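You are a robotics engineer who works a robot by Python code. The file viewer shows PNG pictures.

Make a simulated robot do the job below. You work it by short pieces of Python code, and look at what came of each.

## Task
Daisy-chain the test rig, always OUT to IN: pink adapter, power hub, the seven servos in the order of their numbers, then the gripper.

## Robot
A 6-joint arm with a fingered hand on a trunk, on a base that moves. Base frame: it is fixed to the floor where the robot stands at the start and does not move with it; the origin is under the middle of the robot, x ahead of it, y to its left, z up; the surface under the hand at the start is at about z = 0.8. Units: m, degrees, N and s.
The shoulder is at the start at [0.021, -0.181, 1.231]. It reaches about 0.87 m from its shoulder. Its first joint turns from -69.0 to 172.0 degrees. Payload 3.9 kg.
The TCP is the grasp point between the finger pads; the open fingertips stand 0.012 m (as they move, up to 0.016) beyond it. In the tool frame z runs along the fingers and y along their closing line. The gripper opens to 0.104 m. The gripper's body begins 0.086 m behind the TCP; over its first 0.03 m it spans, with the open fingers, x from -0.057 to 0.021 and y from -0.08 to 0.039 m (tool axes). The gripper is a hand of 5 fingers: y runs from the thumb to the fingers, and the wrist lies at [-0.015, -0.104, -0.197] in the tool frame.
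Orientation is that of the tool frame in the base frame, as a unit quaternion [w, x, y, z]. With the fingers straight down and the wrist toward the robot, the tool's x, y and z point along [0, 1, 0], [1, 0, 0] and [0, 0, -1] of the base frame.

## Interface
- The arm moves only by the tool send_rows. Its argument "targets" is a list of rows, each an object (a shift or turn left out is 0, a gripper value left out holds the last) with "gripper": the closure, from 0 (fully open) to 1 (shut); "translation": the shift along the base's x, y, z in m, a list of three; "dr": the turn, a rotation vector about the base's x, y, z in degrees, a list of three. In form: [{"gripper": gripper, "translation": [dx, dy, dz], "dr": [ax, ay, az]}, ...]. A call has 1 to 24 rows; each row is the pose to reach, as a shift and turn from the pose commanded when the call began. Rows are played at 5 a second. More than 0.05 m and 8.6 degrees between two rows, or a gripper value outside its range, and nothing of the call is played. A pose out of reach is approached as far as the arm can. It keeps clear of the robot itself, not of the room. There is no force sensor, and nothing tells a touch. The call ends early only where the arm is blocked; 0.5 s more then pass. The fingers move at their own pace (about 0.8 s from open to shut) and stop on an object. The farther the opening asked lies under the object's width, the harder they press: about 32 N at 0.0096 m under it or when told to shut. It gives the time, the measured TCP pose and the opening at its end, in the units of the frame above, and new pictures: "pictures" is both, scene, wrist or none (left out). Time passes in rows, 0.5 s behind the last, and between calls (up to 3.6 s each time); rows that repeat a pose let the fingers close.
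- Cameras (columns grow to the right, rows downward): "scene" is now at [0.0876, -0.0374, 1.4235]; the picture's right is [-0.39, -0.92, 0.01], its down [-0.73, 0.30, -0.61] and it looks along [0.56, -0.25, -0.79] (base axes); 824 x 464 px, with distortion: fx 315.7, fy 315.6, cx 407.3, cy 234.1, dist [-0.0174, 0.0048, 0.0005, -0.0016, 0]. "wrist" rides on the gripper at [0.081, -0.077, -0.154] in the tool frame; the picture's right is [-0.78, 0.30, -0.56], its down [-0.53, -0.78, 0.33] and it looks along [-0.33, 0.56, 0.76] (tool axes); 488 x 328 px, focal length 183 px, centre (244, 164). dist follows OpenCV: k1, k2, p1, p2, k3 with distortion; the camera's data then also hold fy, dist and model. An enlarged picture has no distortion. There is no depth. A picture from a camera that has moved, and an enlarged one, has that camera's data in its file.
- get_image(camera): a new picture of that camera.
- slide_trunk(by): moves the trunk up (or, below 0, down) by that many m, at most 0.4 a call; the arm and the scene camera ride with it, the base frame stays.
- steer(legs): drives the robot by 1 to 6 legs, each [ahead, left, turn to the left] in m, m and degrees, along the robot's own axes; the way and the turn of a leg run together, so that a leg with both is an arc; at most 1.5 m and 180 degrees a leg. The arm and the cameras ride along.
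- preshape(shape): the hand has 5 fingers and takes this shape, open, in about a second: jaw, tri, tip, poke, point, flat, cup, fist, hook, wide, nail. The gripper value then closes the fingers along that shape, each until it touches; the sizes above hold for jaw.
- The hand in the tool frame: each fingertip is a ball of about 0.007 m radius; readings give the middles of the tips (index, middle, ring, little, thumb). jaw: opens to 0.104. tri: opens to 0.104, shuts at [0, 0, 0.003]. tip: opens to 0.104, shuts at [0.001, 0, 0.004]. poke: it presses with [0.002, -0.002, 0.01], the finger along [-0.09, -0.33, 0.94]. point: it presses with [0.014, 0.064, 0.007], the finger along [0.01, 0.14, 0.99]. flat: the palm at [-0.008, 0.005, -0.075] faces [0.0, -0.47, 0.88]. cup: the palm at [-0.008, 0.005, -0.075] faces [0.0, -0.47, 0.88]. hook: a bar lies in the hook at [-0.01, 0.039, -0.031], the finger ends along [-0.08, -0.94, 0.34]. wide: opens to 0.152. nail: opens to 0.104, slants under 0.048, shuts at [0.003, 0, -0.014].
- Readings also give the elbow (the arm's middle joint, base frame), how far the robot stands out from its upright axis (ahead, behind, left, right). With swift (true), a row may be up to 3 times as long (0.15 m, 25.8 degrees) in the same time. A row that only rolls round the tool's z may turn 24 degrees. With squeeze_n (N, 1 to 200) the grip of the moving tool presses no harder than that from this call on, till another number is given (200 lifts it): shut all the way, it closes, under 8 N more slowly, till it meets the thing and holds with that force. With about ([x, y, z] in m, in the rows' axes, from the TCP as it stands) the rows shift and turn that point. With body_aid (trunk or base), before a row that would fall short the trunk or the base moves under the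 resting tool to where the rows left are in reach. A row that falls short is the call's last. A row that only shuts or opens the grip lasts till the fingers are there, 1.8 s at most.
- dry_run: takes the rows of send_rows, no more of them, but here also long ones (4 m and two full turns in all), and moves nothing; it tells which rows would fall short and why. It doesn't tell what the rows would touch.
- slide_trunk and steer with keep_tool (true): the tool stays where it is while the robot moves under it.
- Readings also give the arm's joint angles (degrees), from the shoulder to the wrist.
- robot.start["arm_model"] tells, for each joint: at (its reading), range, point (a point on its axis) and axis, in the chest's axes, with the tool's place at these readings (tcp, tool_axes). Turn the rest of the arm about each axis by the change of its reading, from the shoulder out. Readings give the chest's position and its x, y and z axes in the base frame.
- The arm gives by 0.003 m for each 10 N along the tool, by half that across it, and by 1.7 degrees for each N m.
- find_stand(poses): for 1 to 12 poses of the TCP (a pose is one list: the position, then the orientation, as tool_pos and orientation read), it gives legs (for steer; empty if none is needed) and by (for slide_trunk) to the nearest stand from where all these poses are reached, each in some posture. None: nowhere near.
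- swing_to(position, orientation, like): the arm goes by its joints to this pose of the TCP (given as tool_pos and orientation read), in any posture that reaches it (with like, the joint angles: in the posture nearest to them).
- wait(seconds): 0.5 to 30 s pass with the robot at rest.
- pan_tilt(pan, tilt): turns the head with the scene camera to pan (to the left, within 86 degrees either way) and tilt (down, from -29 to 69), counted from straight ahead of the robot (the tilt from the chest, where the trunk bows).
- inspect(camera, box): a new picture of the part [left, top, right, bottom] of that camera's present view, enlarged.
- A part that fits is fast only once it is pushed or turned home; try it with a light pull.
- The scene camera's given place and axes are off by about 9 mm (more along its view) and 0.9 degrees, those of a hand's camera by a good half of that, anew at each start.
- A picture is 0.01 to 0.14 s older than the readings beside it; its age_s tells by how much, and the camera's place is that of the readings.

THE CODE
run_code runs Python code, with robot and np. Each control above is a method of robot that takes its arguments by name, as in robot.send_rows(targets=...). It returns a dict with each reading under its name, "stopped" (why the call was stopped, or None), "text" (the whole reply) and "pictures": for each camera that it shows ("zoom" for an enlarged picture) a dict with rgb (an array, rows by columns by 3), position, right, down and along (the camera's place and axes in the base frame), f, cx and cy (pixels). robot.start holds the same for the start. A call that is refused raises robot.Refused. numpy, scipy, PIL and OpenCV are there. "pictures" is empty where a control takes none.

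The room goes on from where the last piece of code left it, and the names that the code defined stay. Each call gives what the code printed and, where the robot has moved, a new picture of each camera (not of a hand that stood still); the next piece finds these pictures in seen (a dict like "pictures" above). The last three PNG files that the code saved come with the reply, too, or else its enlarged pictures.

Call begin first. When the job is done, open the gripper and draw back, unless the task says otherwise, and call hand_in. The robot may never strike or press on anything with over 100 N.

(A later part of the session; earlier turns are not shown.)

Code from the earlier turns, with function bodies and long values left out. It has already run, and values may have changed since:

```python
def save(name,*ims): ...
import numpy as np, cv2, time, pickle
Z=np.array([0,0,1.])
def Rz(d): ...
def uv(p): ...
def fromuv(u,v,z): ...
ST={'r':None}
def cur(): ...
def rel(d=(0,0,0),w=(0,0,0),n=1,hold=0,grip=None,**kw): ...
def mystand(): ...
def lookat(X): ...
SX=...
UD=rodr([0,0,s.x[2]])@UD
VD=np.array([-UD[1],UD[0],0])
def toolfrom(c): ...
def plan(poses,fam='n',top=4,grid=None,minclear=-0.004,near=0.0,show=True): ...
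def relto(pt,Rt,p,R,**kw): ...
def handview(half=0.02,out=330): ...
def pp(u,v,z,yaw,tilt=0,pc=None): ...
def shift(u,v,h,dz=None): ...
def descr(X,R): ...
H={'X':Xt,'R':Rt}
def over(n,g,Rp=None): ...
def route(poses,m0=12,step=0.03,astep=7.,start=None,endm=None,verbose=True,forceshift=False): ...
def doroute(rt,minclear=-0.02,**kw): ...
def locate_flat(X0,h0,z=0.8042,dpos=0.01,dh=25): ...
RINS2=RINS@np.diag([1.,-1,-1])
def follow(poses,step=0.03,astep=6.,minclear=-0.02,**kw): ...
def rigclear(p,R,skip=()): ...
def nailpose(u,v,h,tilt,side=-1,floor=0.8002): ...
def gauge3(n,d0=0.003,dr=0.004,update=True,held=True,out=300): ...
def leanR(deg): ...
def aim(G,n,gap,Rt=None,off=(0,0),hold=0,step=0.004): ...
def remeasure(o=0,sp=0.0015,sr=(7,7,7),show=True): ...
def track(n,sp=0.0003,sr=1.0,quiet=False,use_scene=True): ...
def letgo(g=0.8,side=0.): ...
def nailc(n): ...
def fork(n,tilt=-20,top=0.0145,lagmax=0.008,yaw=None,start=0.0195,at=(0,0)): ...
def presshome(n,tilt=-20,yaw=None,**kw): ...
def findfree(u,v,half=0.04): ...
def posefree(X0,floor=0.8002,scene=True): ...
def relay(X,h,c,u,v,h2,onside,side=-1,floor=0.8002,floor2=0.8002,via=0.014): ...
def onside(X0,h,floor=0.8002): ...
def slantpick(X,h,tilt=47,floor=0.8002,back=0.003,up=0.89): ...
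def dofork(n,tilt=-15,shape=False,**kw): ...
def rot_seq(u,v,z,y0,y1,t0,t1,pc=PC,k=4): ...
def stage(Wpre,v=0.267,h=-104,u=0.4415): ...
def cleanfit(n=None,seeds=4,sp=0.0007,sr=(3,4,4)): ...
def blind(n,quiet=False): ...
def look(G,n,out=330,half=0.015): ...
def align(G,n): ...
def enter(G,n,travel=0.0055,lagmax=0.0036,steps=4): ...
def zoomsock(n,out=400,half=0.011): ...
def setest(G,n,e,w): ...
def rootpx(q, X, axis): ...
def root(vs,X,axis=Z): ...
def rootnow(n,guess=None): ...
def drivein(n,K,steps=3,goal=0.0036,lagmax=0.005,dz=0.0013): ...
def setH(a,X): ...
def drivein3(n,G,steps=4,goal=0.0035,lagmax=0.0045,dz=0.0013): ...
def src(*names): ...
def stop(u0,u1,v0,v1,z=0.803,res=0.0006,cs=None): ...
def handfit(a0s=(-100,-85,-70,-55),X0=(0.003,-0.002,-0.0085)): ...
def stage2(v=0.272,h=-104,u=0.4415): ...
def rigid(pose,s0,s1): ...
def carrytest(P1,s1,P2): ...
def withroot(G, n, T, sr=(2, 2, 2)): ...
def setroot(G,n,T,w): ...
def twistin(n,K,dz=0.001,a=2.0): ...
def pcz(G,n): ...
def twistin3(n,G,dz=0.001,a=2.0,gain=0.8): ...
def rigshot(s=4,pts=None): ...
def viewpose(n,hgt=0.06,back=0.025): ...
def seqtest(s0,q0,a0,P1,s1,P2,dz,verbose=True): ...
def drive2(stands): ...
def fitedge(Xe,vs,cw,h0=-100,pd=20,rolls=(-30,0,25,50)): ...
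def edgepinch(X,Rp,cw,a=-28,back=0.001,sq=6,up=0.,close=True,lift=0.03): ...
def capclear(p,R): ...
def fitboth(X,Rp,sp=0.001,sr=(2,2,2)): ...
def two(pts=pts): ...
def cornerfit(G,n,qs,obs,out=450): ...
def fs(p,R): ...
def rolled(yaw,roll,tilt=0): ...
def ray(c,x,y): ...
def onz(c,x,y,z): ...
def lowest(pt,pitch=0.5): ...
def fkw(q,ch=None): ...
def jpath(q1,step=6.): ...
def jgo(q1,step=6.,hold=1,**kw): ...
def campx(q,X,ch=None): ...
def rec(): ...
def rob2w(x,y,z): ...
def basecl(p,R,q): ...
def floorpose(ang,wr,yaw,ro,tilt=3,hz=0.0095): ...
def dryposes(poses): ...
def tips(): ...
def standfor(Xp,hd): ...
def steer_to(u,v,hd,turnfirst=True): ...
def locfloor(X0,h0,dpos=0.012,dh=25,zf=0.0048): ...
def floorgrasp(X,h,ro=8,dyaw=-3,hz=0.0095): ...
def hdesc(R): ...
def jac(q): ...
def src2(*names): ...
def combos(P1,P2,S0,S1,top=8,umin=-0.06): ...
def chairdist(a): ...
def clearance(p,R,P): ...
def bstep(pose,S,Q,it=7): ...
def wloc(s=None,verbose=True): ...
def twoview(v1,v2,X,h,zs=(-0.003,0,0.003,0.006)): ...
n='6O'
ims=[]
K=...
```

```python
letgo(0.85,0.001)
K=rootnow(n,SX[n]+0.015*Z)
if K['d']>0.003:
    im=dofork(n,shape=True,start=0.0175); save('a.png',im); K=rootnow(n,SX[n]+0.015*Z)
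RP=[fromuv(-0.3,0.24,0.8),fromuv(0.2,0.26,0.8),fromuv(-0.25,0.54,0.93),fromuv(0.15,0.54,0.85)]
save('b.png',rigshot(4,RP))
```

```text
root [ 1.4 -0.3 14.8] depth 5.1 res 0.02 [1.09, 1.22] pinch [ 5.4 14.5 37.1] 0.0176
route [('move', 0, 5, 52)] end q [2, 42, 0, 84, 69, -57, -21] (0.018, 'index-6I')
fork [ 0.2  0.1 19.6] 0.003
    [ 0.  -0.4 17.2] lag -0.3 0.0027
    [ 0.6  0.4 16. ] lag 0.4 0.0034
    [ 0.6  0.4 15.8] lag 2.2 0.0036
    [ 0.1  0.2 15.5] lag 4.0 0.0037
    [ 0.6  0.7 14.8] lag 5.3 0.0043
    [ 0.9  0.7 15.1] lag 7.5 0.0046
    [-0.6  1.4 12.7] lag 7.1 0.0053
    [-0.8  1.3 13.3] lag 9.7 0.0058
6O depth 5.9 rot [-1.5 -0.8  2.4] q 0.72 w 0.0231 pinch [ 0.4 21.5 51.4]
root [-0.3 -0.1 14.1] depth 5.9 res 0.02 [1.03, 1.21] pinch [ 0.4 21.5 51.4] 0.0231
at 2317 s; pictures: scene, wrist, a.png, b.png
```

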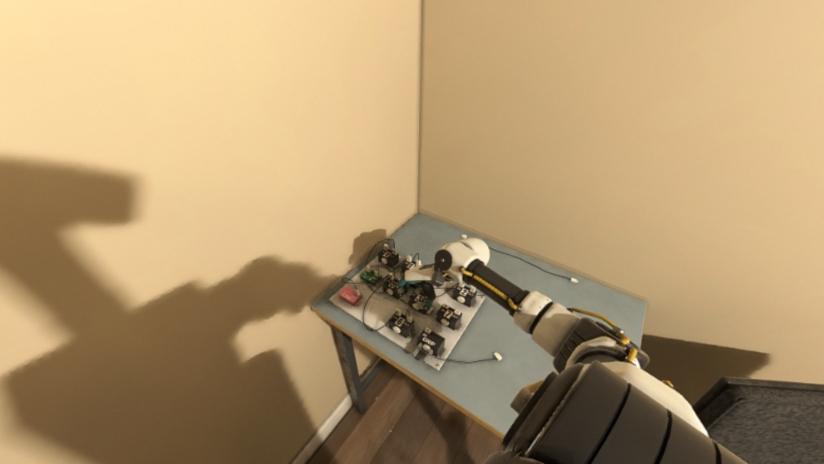

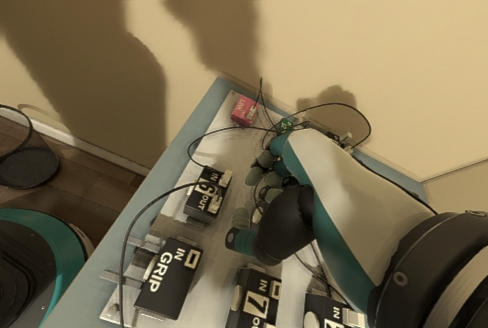

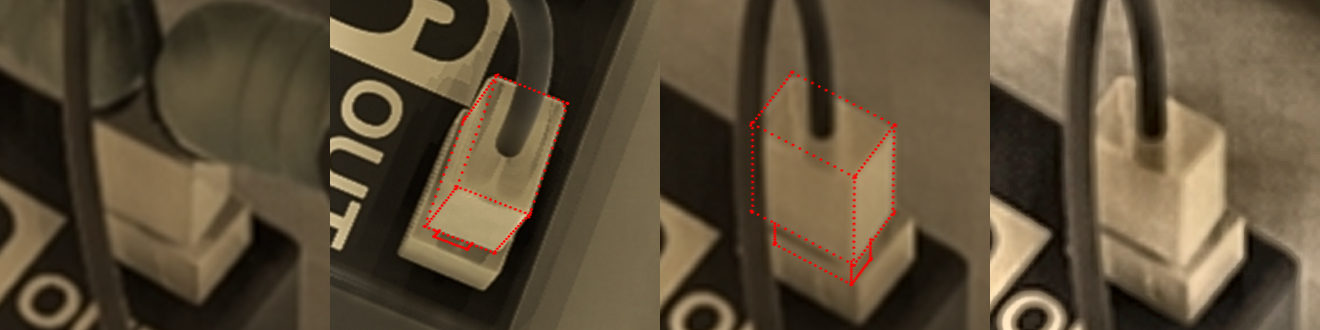

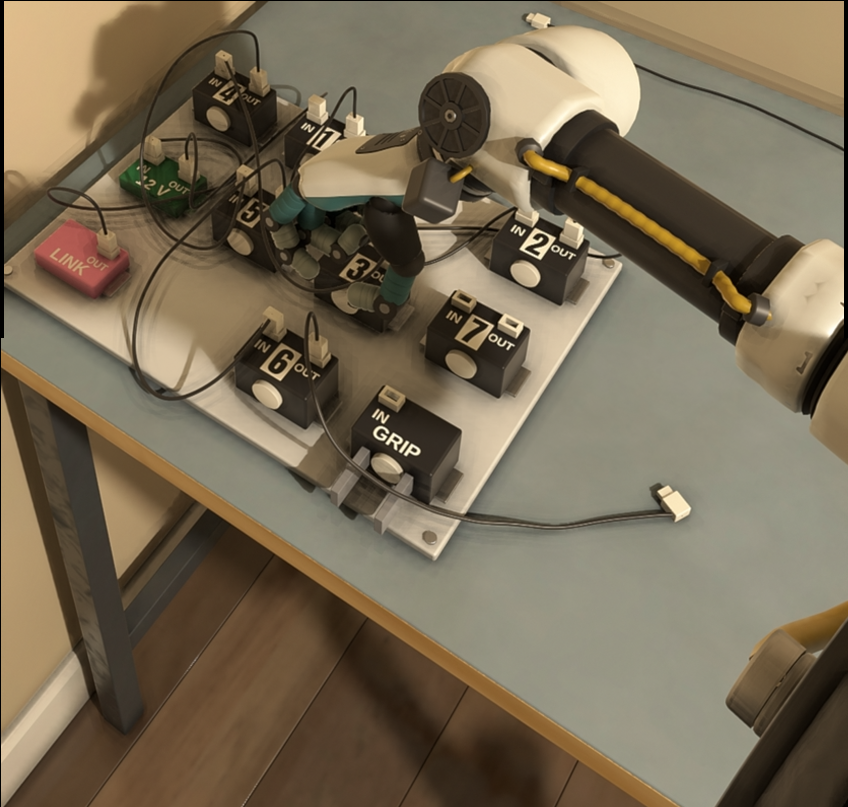

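```python
r=rel(0.05*Z+0.005*VD,n=3)
lookat(fromuv(0.03,0.40,0.82))
im=stop(0.04,0.20,0.34,0.48,z=0.806,res=0.00025); save('a.png',im)
```

```text
at 2319 s; pictures: scene, wrist, a.png
```

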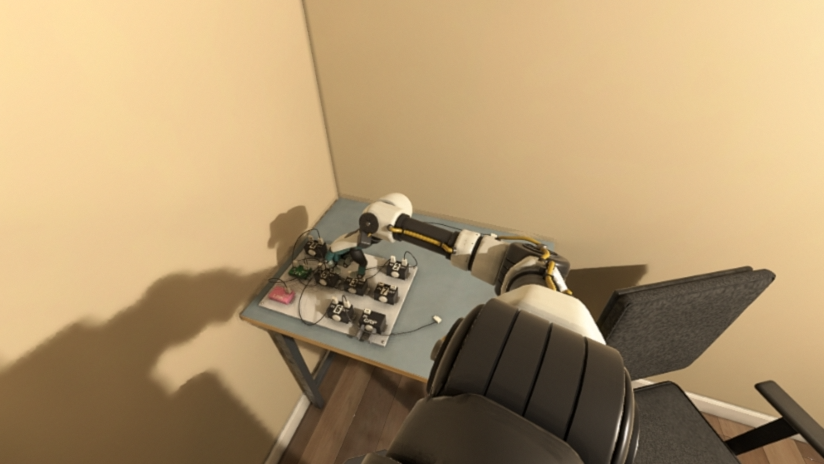

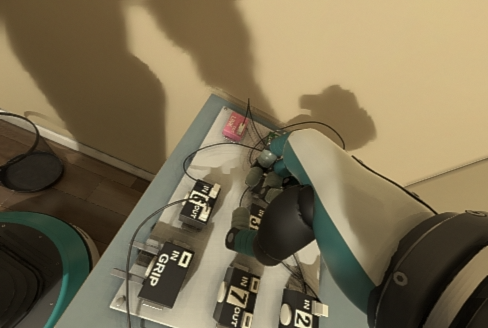

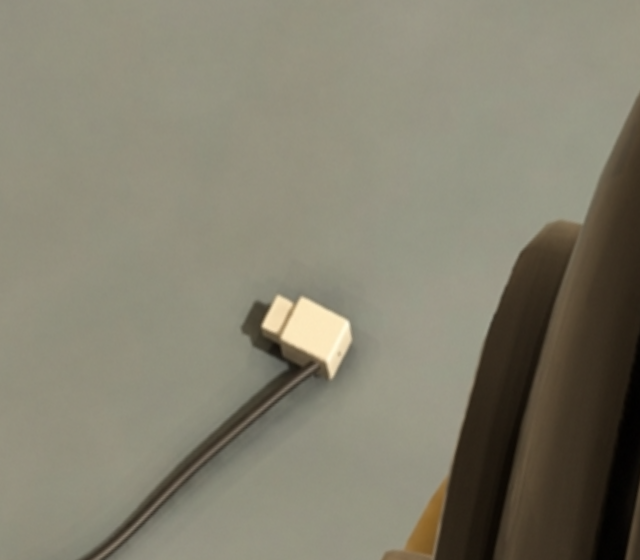

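```python
u_,v_,h_=0.118,0.395,52
for hh in (-20,-35,-50): print(hh,rigclear(*nailpose(0.125,0.395,hh,47)))
rt=route([pp(0.0,0.40,0.96,160,0),pp(u_,v_,0.865,h_+90,5)],tail=[pp(u_,v_,0.808,h_+90,5),pp(u_+0.008,v_,0.812,55,5)],m0=12,endm=20)
r=doroute(rt,hold=1); lookat(fromuv(0.03,0.40,0.82))
X,h,im,c=locate_flat(fromuv(u_,v_,0.8042),h_); print(c['loc'] and c['loc']['n']); save('a.png',im)
```

```text
-20 (0.0139, 'thumb-table')
-35 (0.0139, 'thumb-table')
-50 (0.0139, 'thumb-table')
route [('move', 0, 2, 99), ('shift', (0.24, -0.28, 60.0, 0.1)), ('move', 2, 11, 32)] end q [5, 33, 0, 66, -4, -77, 90] (0.024, 'thumb-table')
stand (0.239, -0.282, 60.3) 0.109 tool moved mm [-0.1  1.8 -0.7] J [30.2, 43.9, 0.0, 60.2, 65.3, -71.9, -35.5]
plug [118.6 396.6 804.2] heading 51.3 {'n': 97, 'vis': 97, 'inl': 77, 'med': 0.22}
14
at 2327 s; pictures: scene, wrist, a.png
```

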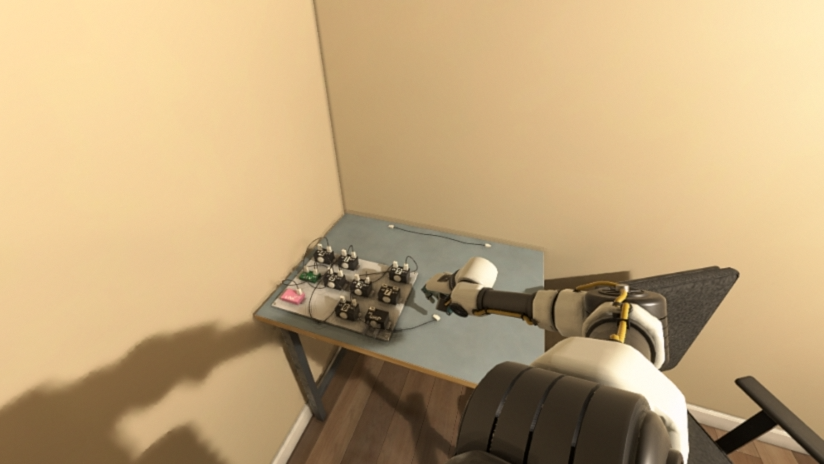

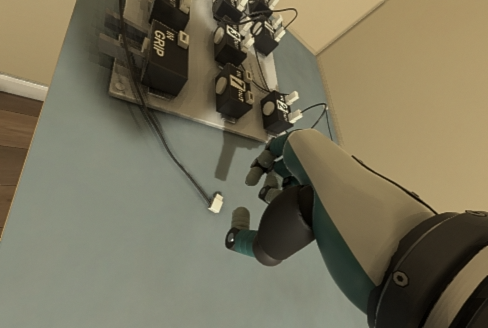

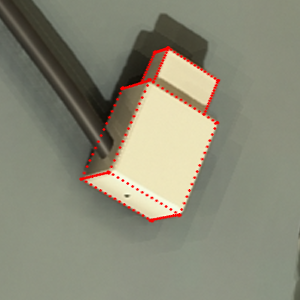

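```python
r=rel(grip=0.70,hold=2); print(r['fingertips'][0],r['fingertips'][4],r['grip_width'])
Xc=X+0.003*Rz(h)[:,0]; a=uv(Xc)
follow([pp(a[0],a[1],0.8079+0.015,h+90,5)],hold=1); c=wloc(verbose=False); p,R=toolfrom(c)
relto(*pp(a[0],a[1],0.8079+0.0002,h+90,5),p,R,step=0.005,hold=1); i1=handview(half=0.025,out=330)
c=wloc(verbose=False); p,R=toolfrom(c); f=np.array(ST['r']['fingertips']); print([np.round(uv(p+R@x-Xc)*1000,1) for x in (f[0],f[4])])
r=rel(grip=1.0,hold=3,squeeze_n=4); print(r['grip_width']); i2=handview(half=0.025,out=330)
r=rel(0.003*Z,n=2); print(r['grip_width']); i3=handview(half=0.025,out=330)
save('a.png',np.concatenate([i1,i2,i3],1))
```

```text
[0.0015, 0.0229, -0.0139] [0.0022, -0.0244, -0.0155] 0.031
[array([-19.4,  11.8,   3.9]), array([ 22. , -11.2,   5.5])]
0.0147
0.0144
at 2333 s; pictures: scene, wrist, a.png
```

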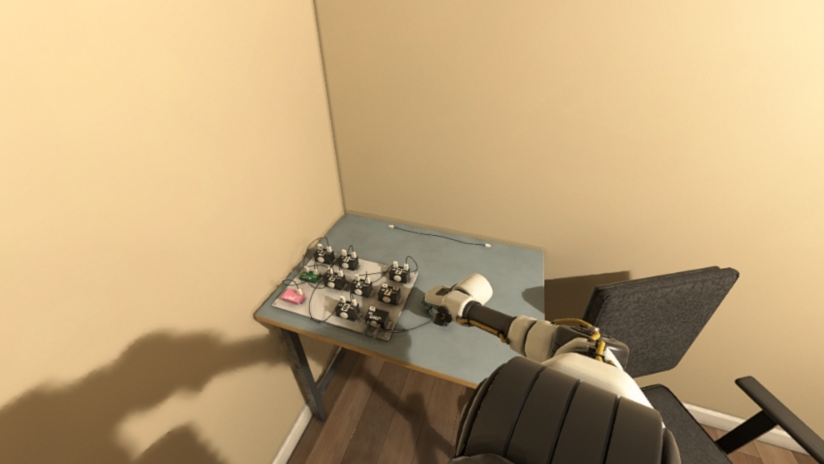

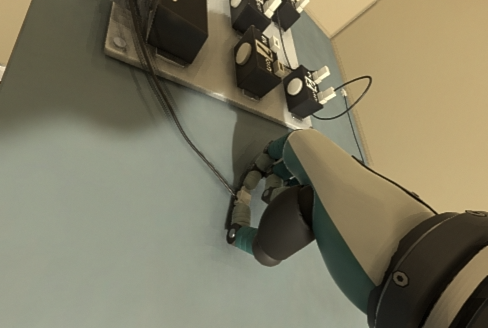

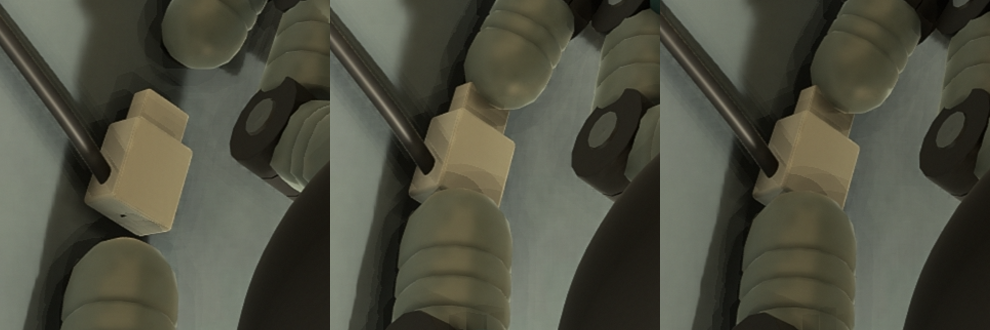

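```python
p,R=cur(); ab=(X-0.004*Rz(h)[:,0])-p; ab[2]=0
r=rel(0.002*Z,w=(0,0,-70),n=14,hold=1,about=ab.tolist()); print(r['grip_width'],r['joint angles']); i1=handview(half=0.025,out=330)
r=rel(-0.0045*Z,n=2,hold=0); r=rel(grip=0.70,hold=3); r=rel(0.04*Z,n=4,hold=1); r=rel(grip=0.78,hold=0)
X0=X-0.004*Rz(h)[:,0]+0.004*Rz(h-70)[:,0]
X,h,im,c=locate_flat(X0,h-70); save('a.png',np.concatenate([i1,cv2.resize(im,(330,330))],1))
```

```text
0.0144 [-1.4, 35.6, 0.0, 70.7, -1.9, -67.2, 79.9]
plug [122.1 395.6 804.2] heading -18.1 {'n': 92, 'vis': 98, 'inl': 66, 'med': 0.26}
at 2342 s; pictures: scene, wrist, a.png
```

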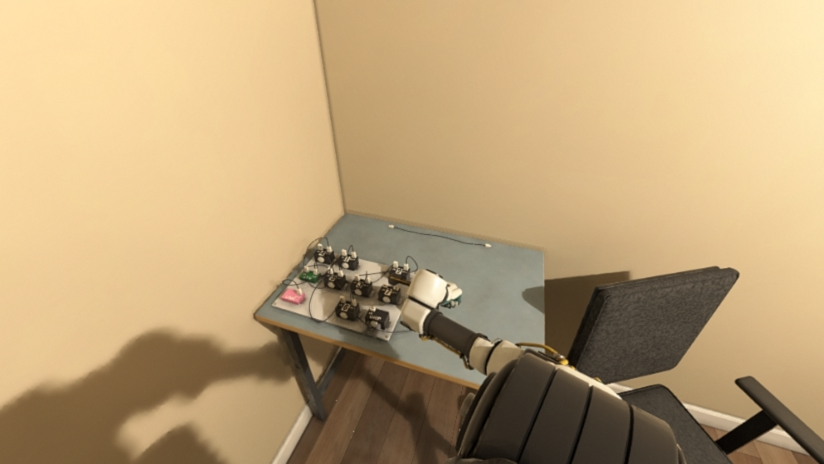

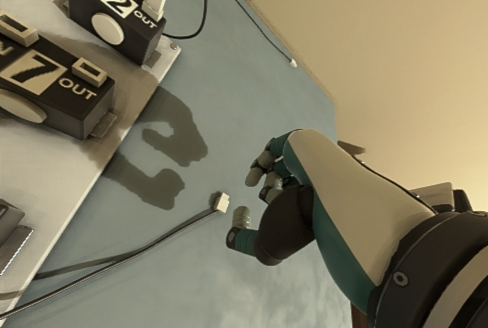

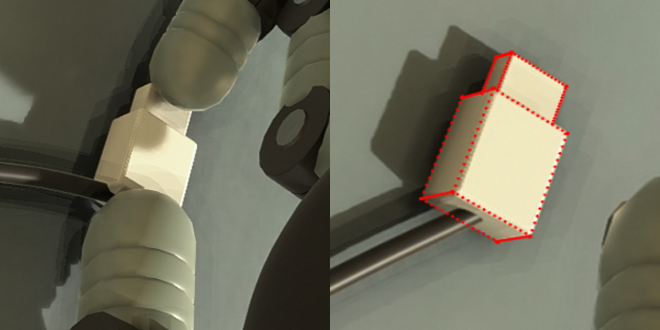

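```python
r=rel(0.03*Z,n=2)
im2=slantpick(X,h,back=0.002); save('a.png',im2)
im=handfit(a0s=(-55,-45,-35),X0=(0.005,-0.0015,-0.0075)); r=rel(hold=3); print(r['grip_width'],r['fingertips'][0],r['fingertips'][4],mystand()); save('b.png',np.concatenate([im,handview(out=400)],1))
```

```text
(0.0139, 'thumb-table')
route [('shift', (0.24, -0.28, 40.0, 0.1)), ('move', 0, 19, 41)] end q [9, 19, 0, 67, 8, -20, -48] (0.014, 'thumb-table')
stand (0.241, -0.277, 40.2) 0.109 tool moved mm [ 1.5  1.8 -0.1] J [24.3, 14.8, 0.0, 64.2, -20.0, -71.5, 56.4]
plug [122.7 395.7 804.2] heading -17.7 {'n': 74, 'vis': 90, 'inl': 60, 'med': 0.31}
down: read-target [ 0.3  0.5 -0.5]
width [0.0085] 0.0074 [0.004, 0.0081, -0.0127] [0.0033, -0.0163, -0.0142]
{'n': 26, 'vis': 36, 'inl': 21, 'med': 0.13} [0.54, 0.49, 0.35]
in tool [ 4.3 -0.5 -6.7] a -41.4 yaw -1.9 roll -0.1 | tips in plug frame [-4.6  8.4  4.2] [ -4.4 -16.    5.7] w 0.0074
0.0074 [0.004, 0.0081, -0.0127] [0.0033, -0.0163, -0.0142] (0.241, -0.277, 40.2)
at 2356 s; pictures: scene, wrist, a.png, b.png
```

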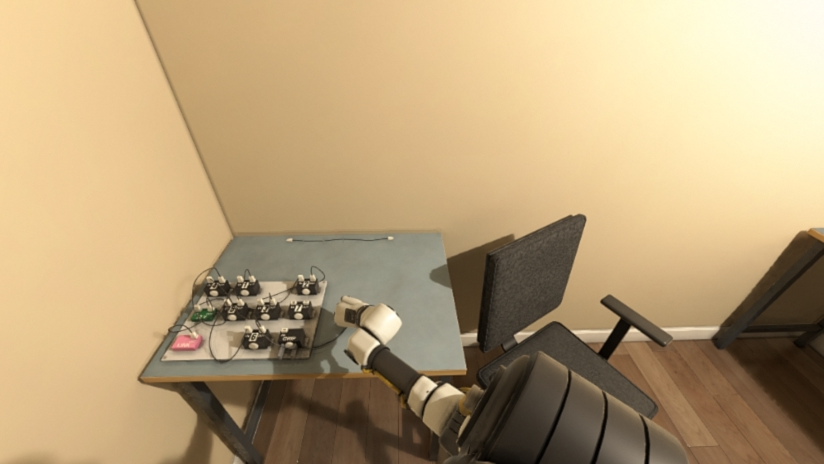

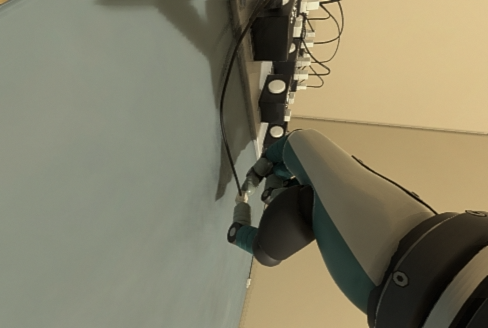

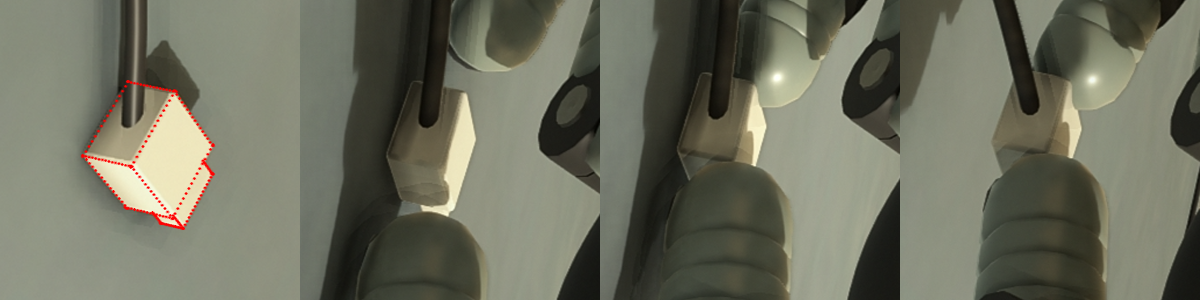

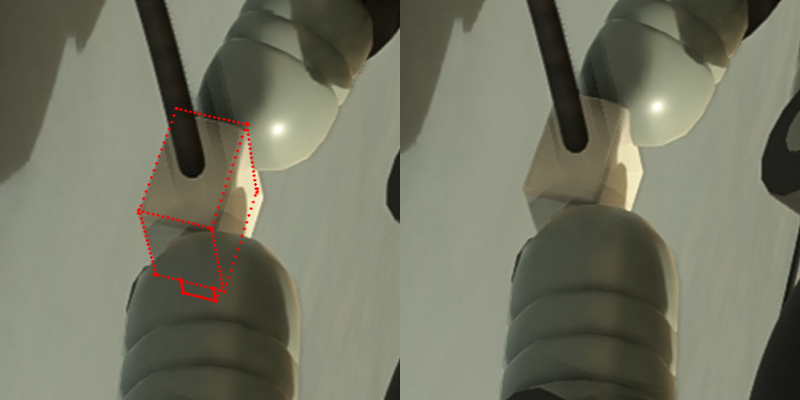

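```python
n='7I'; setH(-43,[0.0045,-0.001,-0.0075]); p,R=cur()
CP=[(p+0.03*Z,R),pp(0.10,0.385,0.89,162,25),pp(0.04,0.375,0.915,165,0),pp(-0.04,0.39,0.915,169,-20)]
FIN=[over(n,0.04,RINS2),over(n,0.018,RINS2)]
rt=route(CP+FIN,tail=[over(n,0,RINS2)],m0=14,endm=30)
o=plan(CP[2:]+FIN+[over(n,0,RINS2)],top=6); print(rigclear(*over(n,0,RINS2)))
```

```text
route [('move', 0, 11, 22), ('shift', (0.24, -0.04, 60.0, 0.1)), ('move', 11, 18, 38)] end q [17, 37, 0, 63, 90, -77, -30] (0.008, 'palm-2I')
feasible 55
   (22, (0.24, -0.08, 60.0, 0.1), [[-33, 59, 0, 121, 37, -40, 19], [-2, 46, 0, 99, 73, -62, -11], [23, 41, 0, 58, 91, -82, -30], [26, 38, 0, 51, 89, -82, -35], [29, 37, 0, 43, 87, -82, -40]], (0.008, 'palm-2I'))
   (22, (0.2, -0.08, 50.0, 0.1), [[-19, 44, 0, 121, 44, -58, -5], [7, 34, 0, 98, 66, -76, -18], [30, 32, 0, 55, 81, -89, -32], [33, 30, 0, 47, 79, -88, -38], [37, 28, 0, 38, 77, -87, -44]], (0.008, 'palm-2I'))
   (22, (0.2, -0.04, 40.0, 0.1), [[-6, 15, 0, 121, 33, -81, -24], [14, 13, 0, 97, 50, -89, -24], [34, 18, 0, 58, 69, -93, -30], [36, 17, 0, 51, 68, -91, -35], [38, 16, 0, 44, 67, -89, -40]], (0.008, 'palm-2I'))
   (21, (0.24, -0.04, 50.0, 0.1), [[-11, 25, 0, 122, 33, -72, -11], [10, 23, 0, 99, 55, -80, -16], [28, 26, 0, 63, 77, -87, -26], [30, 25, 0, 56, 76, -85, -31], [32, 24, 0, 50, 75, -84, -35]], (0.008, 'palm-2I'))
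   (20, (0.16, -0.08, 50.0, 0.1), [[-33, 60, 0, 124, 44, -40, 7], [-1, 42, 0, 103, 73, -69, -17], [23, 37, 0, 63, 88, -88, -31], [25, 35, 0, 57, 86, -88, -35], [27, 33, 0, 50, 84, -88, -40]], (0.008, 'palm-2I'))
   (19, (0.08, -0.08, 40.0, 0.1), [[-33, 63, 0, 124, 54, -39, -6], [1, 39, 0, 103, 74, -77, -24], [25, 33, 0, 63, 84, -96, -34], [27, 31, 0, 57, 81, -95, -39], [29, 29, 0, 51, 79, -94, -43]], (0.008, 'palm-2I'))
(0.0082, 'palm-2I')
at 2356 s; pictures: none, as the robot has not moved
```

```python
ims=[]
for pose in CP[:3]:
    r=follow([pose],step=0.012,astep=4); print(r['grip_width'],r['joint angles']); ims.append(handview(out=300))
    assert r['grip_width']>0.002
r=follow([CP[3]],step=0.012,astep=4); print(r['grip_width'],r['joint angles'])
shift(0.265,-0.085,65); print(ST['r']['grip_width']); ims.append(handview(out=300)); save('a.png',np.concatenate(ims,1))
lookat(SX[n]*0.6+0.4*fromuv(-0.18,0.42,0.84))
RP=[fromuv(-0.22,0.24,0.8),fromuv(0.14,0.26,0.8),fromuv(-0.2,0.54,0.93),fromuv(0.1,0.54,0.85)]
save('b.png',rigshot(4,RP))
```

```text
0.0074 [4.6, 21.7, 0.0, 80.1, 6.8, -29.2, -43.2]
0.0074 [12.9, 27.0, 0.0, 83.0, 31.3, -53.2, -45.0]
0.0074 [33.5, 25.3, 0.0, 63.8, 47.6, -73.3, -47.5]
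Traceback (most recent call last):
  File "code525", line 5, in <module>
    r=follow([CP[3]],step=0.012,astep=4); print(r['grip_width'],r['joint angles'])
RuntimeError: {'ok': False, 'at': 3, 'n': 7, 'q': array([ 57.,  21.,   0.,  24.,  48., -74., -61.]), 'e': np.float64(0.051530633334538674)}
at 2362 s; pictures: scene, wrist, 9876_zoom.png, 9879_zoom.png, 9882_zoom.png
```

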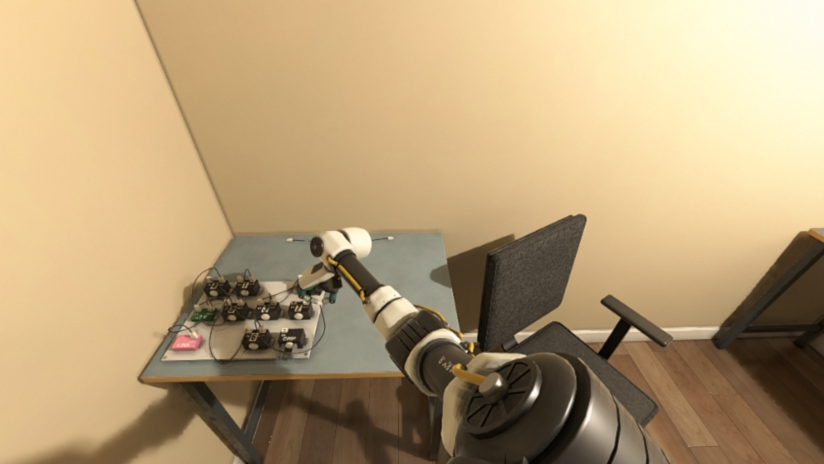

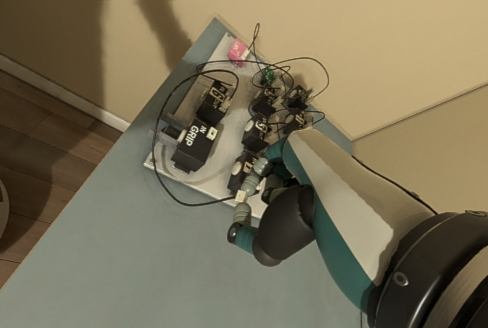

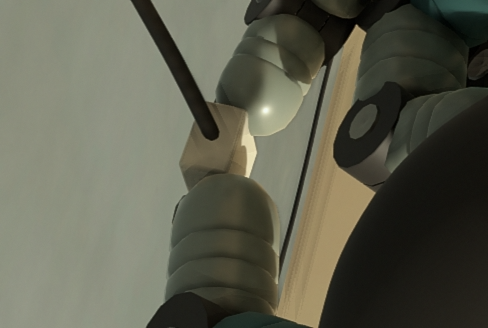

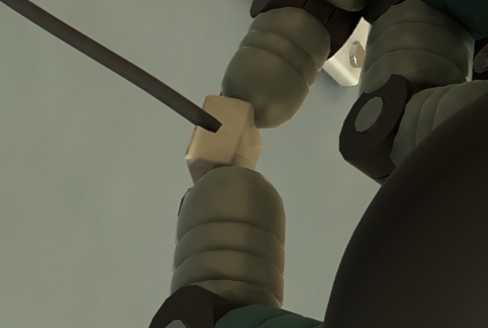

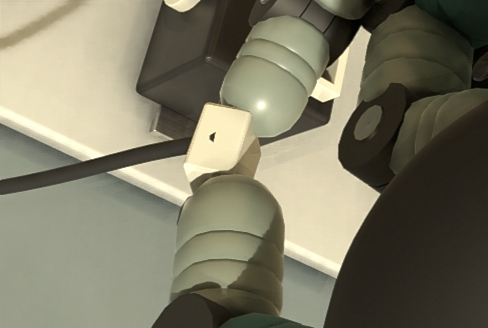

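```python
shift(0.25,-0.17,53); print(ST['r']['grip_width'])
r=follow([CP[3]],step=0.012,astep=4); print(r['grip_width'],r['joint angles'])
shift(0.265,-0.085,65); print(ST['r']['grip_width']); save('a.png',handview(out=300))
lookat(SX[n]*0.6+0.4*fromuv(-0.18,0.42,0.84))
RP=[fromuv(-0.22,0.24,0.8),fromuv(0.14,0.26,0.8),fromuv(-0.2,0.54,0.93),fromuv(0.1,0.54,0.85)]
save('b.png',rigshot(4,RP))
```

```text
stand (0.25, -0.169, 53.1) 0.109 tool moved mm [-3.3  0.1  1.3] J [-3.7, 44.1, 0.0, 103.1, 52.8, -59.7, -14.7]
0.0074
0.0074 [26.6, 32.6, 0.0, 67.7, 65.5, -78.0, -32.9]
stand (0.264, -0.087, 64.6) 0.109 tool moved mm [-1.3 -0.3 -0.7] J [-3.9, 49.5, 0.0, 96.9, 74.9, -57.3, -10.0]
0.0074
at 2370 s; pictures: scene, wrist, a.png, b.png
```

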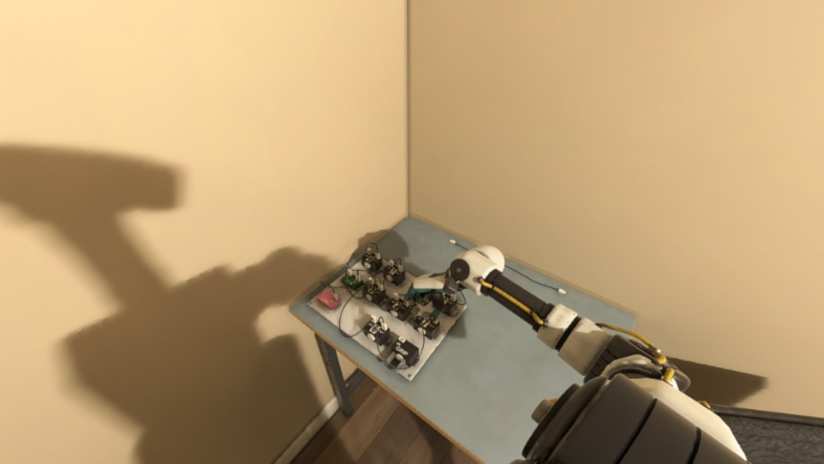

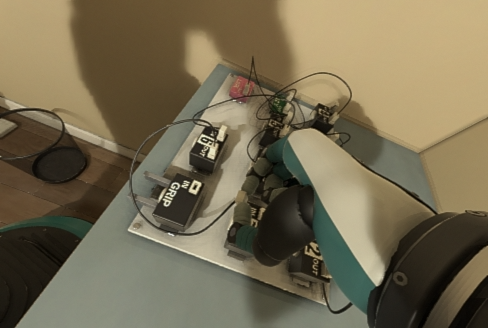

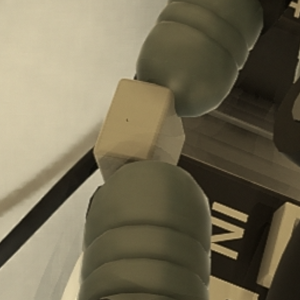

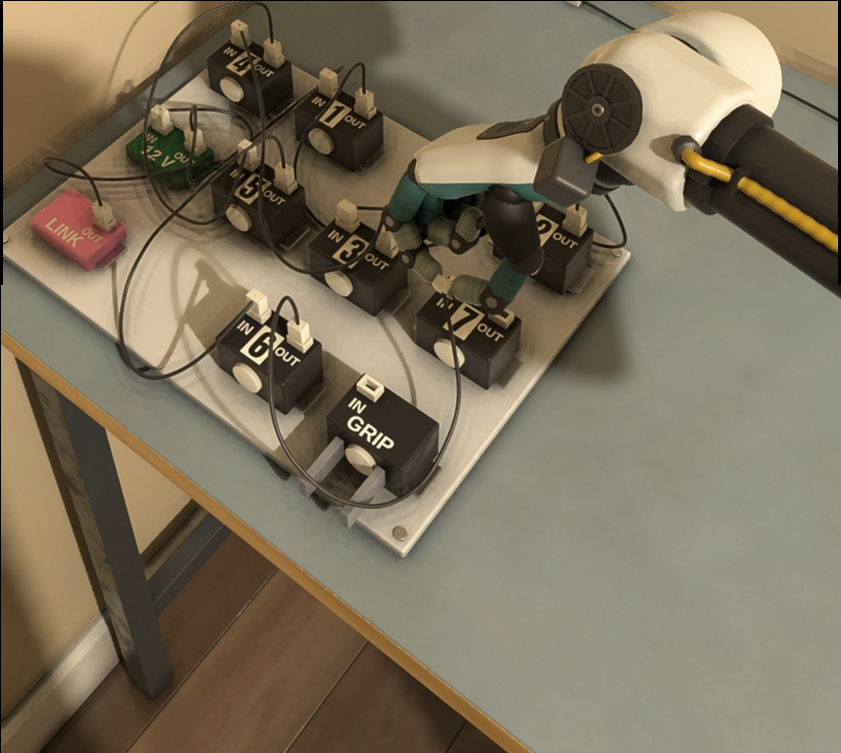

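```python
r=follow(FIN,step=0.012,astep=4,hold=1); print(r['grip_width'],r['joint angles'])
G=remeasure(); save('a.png',G['im']); print(descr(G['X'],G['Rp']),np.round(uv(G['tip']-SX[n])*1000,1)); save('b.png',rigshot(4,RP))
```

```text
0.0074 [25.4, 41.2, 0.0, 47.2, 92.0, -79.6, -36.2]
{'n': 107, 'vis': 121, 'inl': 86, 'med': 0.23}
in tool [ 4.3 -1.8 -8.3] a -44.7 yaw -1.6 roll -2.8 | tips in plug frame [-3.2 10.   2.8] [ -3.1 -14.3   5.6] w 0.0074
plug uv [-57.3 429.4 882.4] heading -46.6 pitchdown 87.6 roll -1.3 [-0.1  0.5 18.6]
at 2373 s; pictures: scene, wrist, a.png, b.png
```

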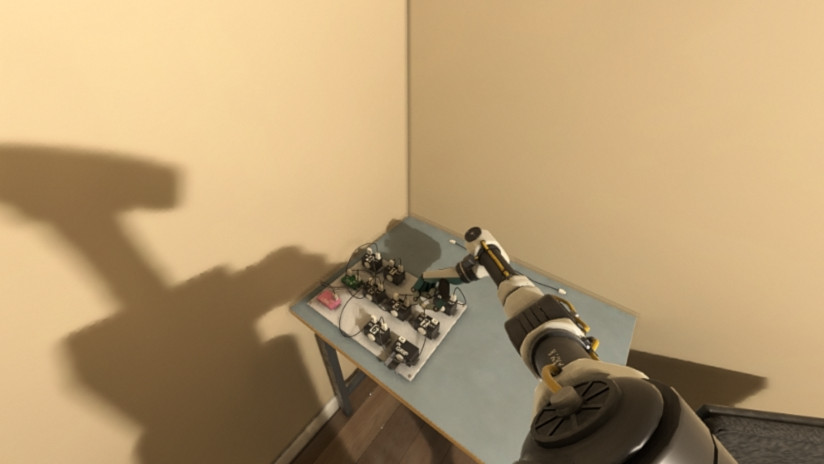

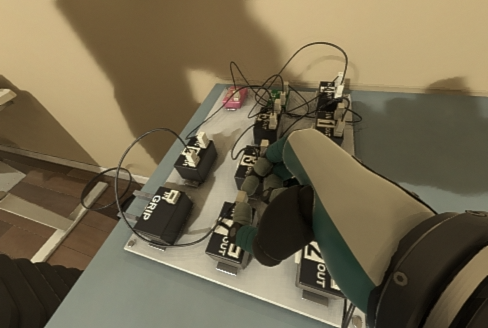

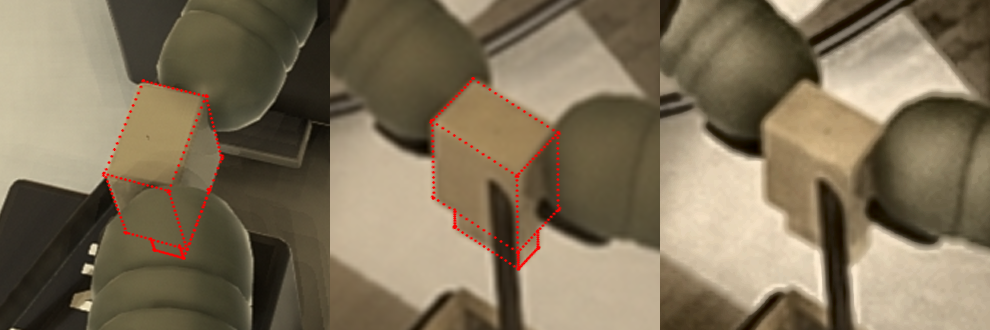

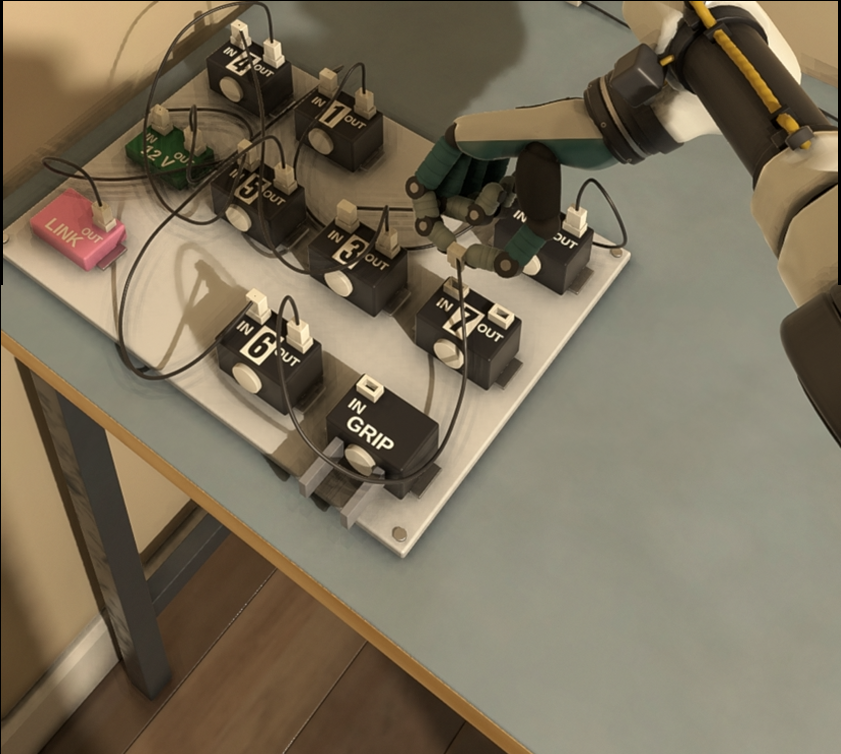

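```python
aim(G,n,0.005,leanR(1.5),hold=1); G=cleanfit(n); save('a.png',G['im']); print(rigclear(G['p'],G['R']))
def straightin(G,n,tgt=(0,0),extra=0.0014,iters=6):
    tgt=np.array(tgt,float)
    for k in range(iters):
        e=G['e']; ok=np.abs(e[:2]-tgt).max()<(0.00028 if k<3 else 0.0004)
        if ok and e[2]<0.0018: break
        d=0.55*(tgt-e[:2]); dz=max(e[2]-0.0011,0)*0.7
        rel(d[0]*UD+d[1]*VD-dz*Z); G=blind(n)
    z0=G['e'][2]; dz=z0+extra
    rel(-dz*Z,n=4); G=blind(n); H['lag']=dz-(z0-G['e'][2]); print('lag %.1f'%(H['lag']*1000))
    return gauge3(n,d0=0.001,dr=0.002,update=False)
```

```text
0.65 [-0.65 -0.05  4.79] [2.8 0.7 2.7] {'n': 110, 'vis': 123, 'inl': 89, 'med': 0.26}
  0.63 [-0.68 -0.05  4.8 ] [2.8 0.8 2.7] {'n': 109, 'vis': 123, 'inl': 88, 'med': 0.27}
  0.60 [-0.72 -0.05  4.8 ] [2.8 1.  2.6] {'n': 108, 'vis': 123, 'inl': 84, 'med': 0.29}
  0.53 [-0.37 -0.36  4.78] [ 1.6 -1.8 -0.4] {'n': 112, 'vis': 125, 'inl': 78, 'med': 0.32}
in tool [ 4.2 -2.1 -8.5] a -46.0 yaw -0.8 roll -0.1 | tips in plug frame [-2.9 10.2  3.2] [ -3.1 -14.2   4.8] w 0.0074
(0.0124, 'palm-2I')
at 2374 s; pictures: scene, wrist, a.png
```

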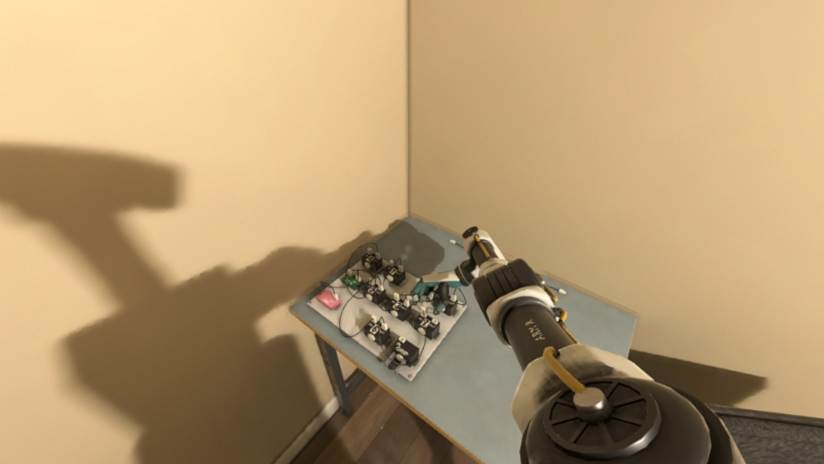

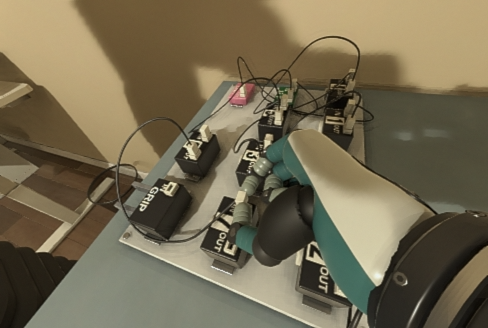

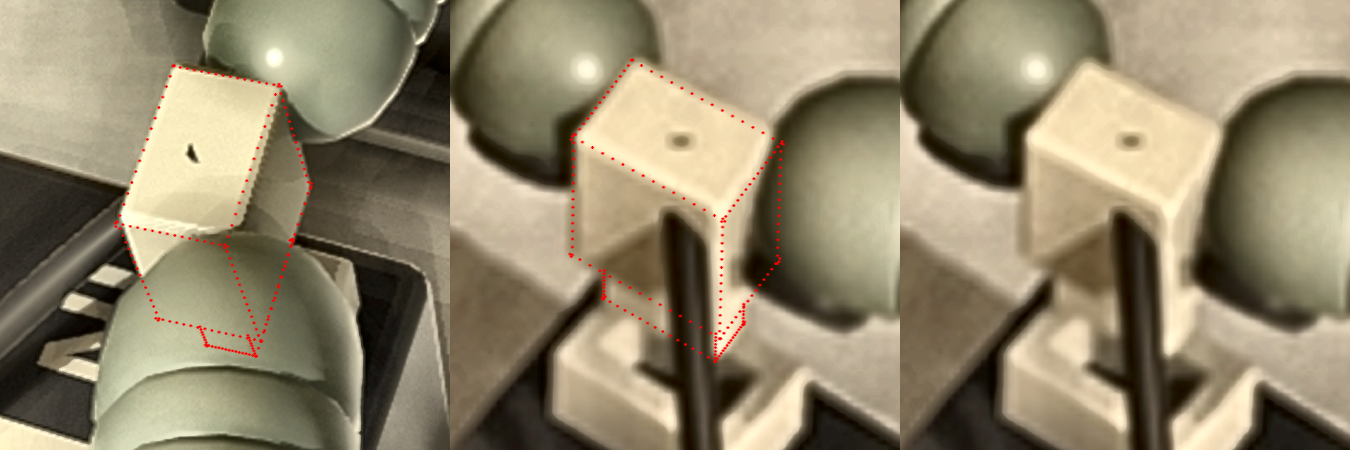

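```python
print(ST['r']['joint angles'])
aim(G,n,0.0028,Rz(1.2)@leanR(2)); G=blind(n); G=straightin(G,n,tgt=(-0.0001,0)); save('a.png',G['im'])
```

```text
[42.6, 37.6, 0.0, 18.4, 83.8, -84.5, -54.1]
7I nose [0.99 0.62 2.29] rot [ 1.9 -0.1  1.4] (10, 0.1)
7I nose [-0.52  0.36  1.87] rot [1.9 0.  1.2] (10, 0.11)
7I nose [0.01 0.39 1.97] rot [1.9 0.  1.2] (11, 0.13)
7I nose [ 0.31 -0.56  1.65] rot [1.9 0.  1.3] (10, 0.07)
7I nose [-0.41 -0.57  1.34] rot [1.9 0.  1.3] (10, 0.12)
7I nose [-0.06 -0.25  0.99] rot [ 1.8 -0.   1.2] (10, 0.1)
7I nose [-0.17 -1.22  0.1 ] rot [1.9 0.1 1.3] (10, 0.1)
lag 1.5
7I depth 0.4 rot [ 6.2 -0.8  3.1] q 0.59 w 0.0075 pinch [ 1.8  2.3 16.2]
at 2378 s; pictures: scene, wrist, a.png
```

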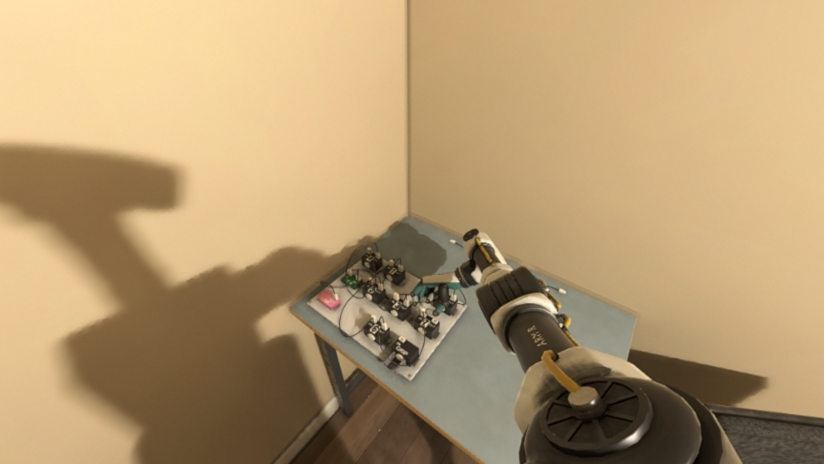

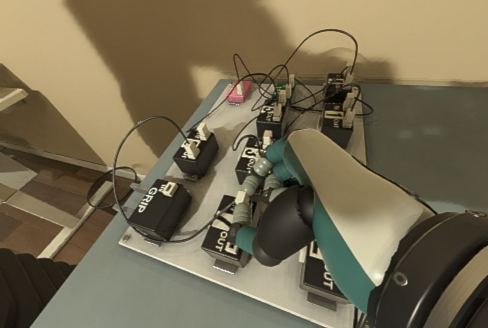

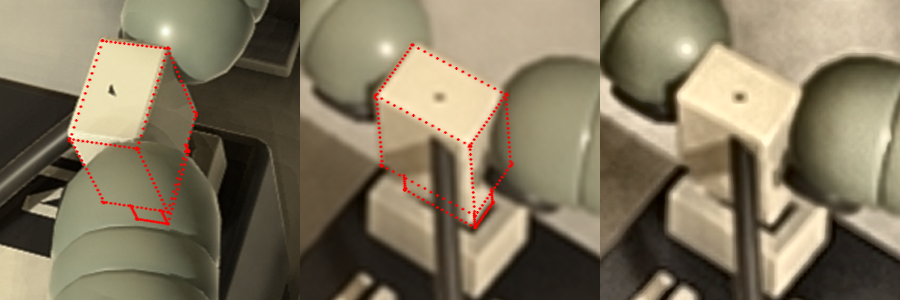

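```python
r=rel(0.004*Z,n=2); r=rel(0.014*Z,n=3); print(r['grip_width'])
o=plan([cur(),over(n,0.0,leanR(2)),over(n,-0.006,leanR(2))],top=8,near=0.5)
```

```text
0.0075
feasible 229
   (48, (0.24, -0.04, 70.0, 0.1), [[-2, 53, 0, 72, 113, -65, -30], [0, 50, 0, 68, 111, -65, -33], [1, 49, 0, 66, 110, -66, -33]], (0.001, 'palm-2I'))
   (41, (0.2, -0.08, 70.0, 0.1), [[-3, 57, 0, 64, 120, -70, -39], [0, 54, 0, 58, 117, -71, -41], [2, 53, 0, 57, 116, -71, -42]], (0.001, 'palm-2I'))
   (44, (0.28, -0.08, 70.0, 0.01), [[7, 61, 0, 73, 116, -70, -22], [9, 58, 0, 70, 113, -70, -24], [9, 57, 0, 69, 112, -71, -24]], (0.001, 'palm-2I'))
   (40, (0.2, -0.04, 60.0, 0.1), [[7, 44, 0, 73, 100, -75, -28], [9, 42, 0, 68, 98, -75, -31], [10, 41, 0, 66, 97, -75, -32]], (0.001, 'palm-2I'))
   (40, (0.2, -0.04, 70.0, 0.1), [[-12, 59, 0, 76, 124, -60, -35], [-9, 56, 0, 72, 120, -61, -36], [-8, 55, 0, 71, 119, -62, -37]], (0.001, 'palm-2I'))
   (36, (0.24, -0.04, 60.0, 0.1), [[16, 38, 0, 66, 93, -78, -28], [18, 37, 0, 61, 91, -77, -31], [19, 36, 0, 59, 91, -78, -33]], (0.001, 'palm-2I'))
   (34, (0.24, -0.08, 70.0, 0.1), [[7, 52, 0, 58, 111, -74, -36], [11, 49, 0, 52, 108, -74, -39], [12, 48, 0, 50, 107, -75, -41]], (0.001, 'palm-2I'))
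   (43, (0.16, -0.04, 60.0, 0.1), [[-1, 50, 0, 77, 108, -71, -31], [1, 47, 0, 73, 105, -71, -33], [2, 46, 0, 71, 105, -72, -34]], (0.001, 'palm-2I'))
at 2381 s; pictures: scene, wrist
```

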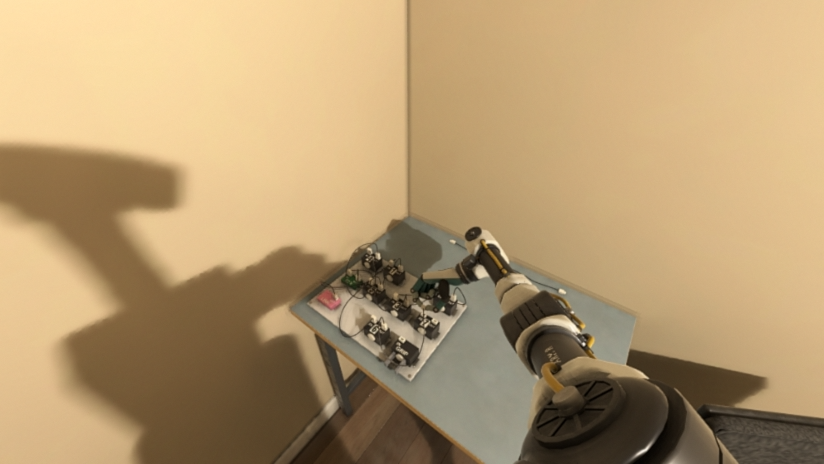

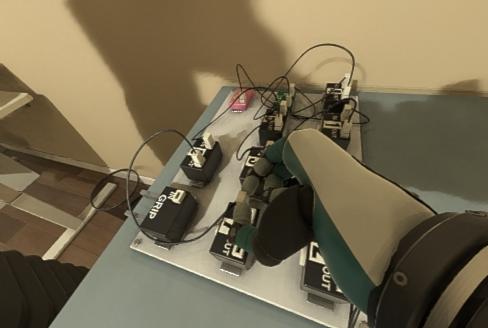

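```python
r=rel(0.008*Z,n=2)
shift(0.22,-0.055,68); lookat(SX[n]*0.6+0.4*fromuv(-0.18,0.42,0.84))
G=remeasure(sp=0.0007,sr=(4,4,4)); aim(G,n,0.005,leanR(1.5),hold=1); G=cleanfit(n); save('a.png',G['im']); print(ST['r']['joint angles'])
```

```text
stand (0.222, -0.053, 68.4) 0.11 tool moved mm [-2.5 -1.6  2.9] J [-1.1, 53.6, 0.0, 71.5, 112.8, -67.1, -31.5]
{'n': 97, 'vis': 116, 'inl': 74, 'med': 0.31}
in tool [ 3.1 -1.9 -8.5] a -50.6 yaw -0.6 roll 2.1 | tips in plug frame [-3.5  9.9  3.1] [ -3.7 -14.6   3.8] w 0.0075
  0.60 [ 0.36 -0.18  4.43] [ 1.  0. -1.] {'n': 103, 'vis': 117, 'inl': 81, 'med': 0.32}
  0.57 [ 0.28 -0.09  4.44] [ 1.2  0.3 -0.9] {'n': 103, 'vis': 118, 'inl': 78, 'med': 0.32}
  0.44 [-2.3   0.05  4.84] [1.8 9.2 0. ] {'n': 104, 'vis': 125, 'inl': 69, 'med': 0.38}
  0.43 [-2.32  0.1   4.83] [1.9 9.2 0.2] {'n': 103, 'vis': 125, 'inl': 68, 'med': 0.38}
in tool [ 3.2 -2.  -8.5] a -50.1 yaw -0.4 roll 1.1 | tips in plug frame [-3.4 10.   2.9] [ -3.7 -14.4   4. ] w 0.0075
[3.8, 49.3, 0.0, 61.1, 113.1, -70.7, -33.9]
at 2387 s; pictures: scene, wrist, a.png
```

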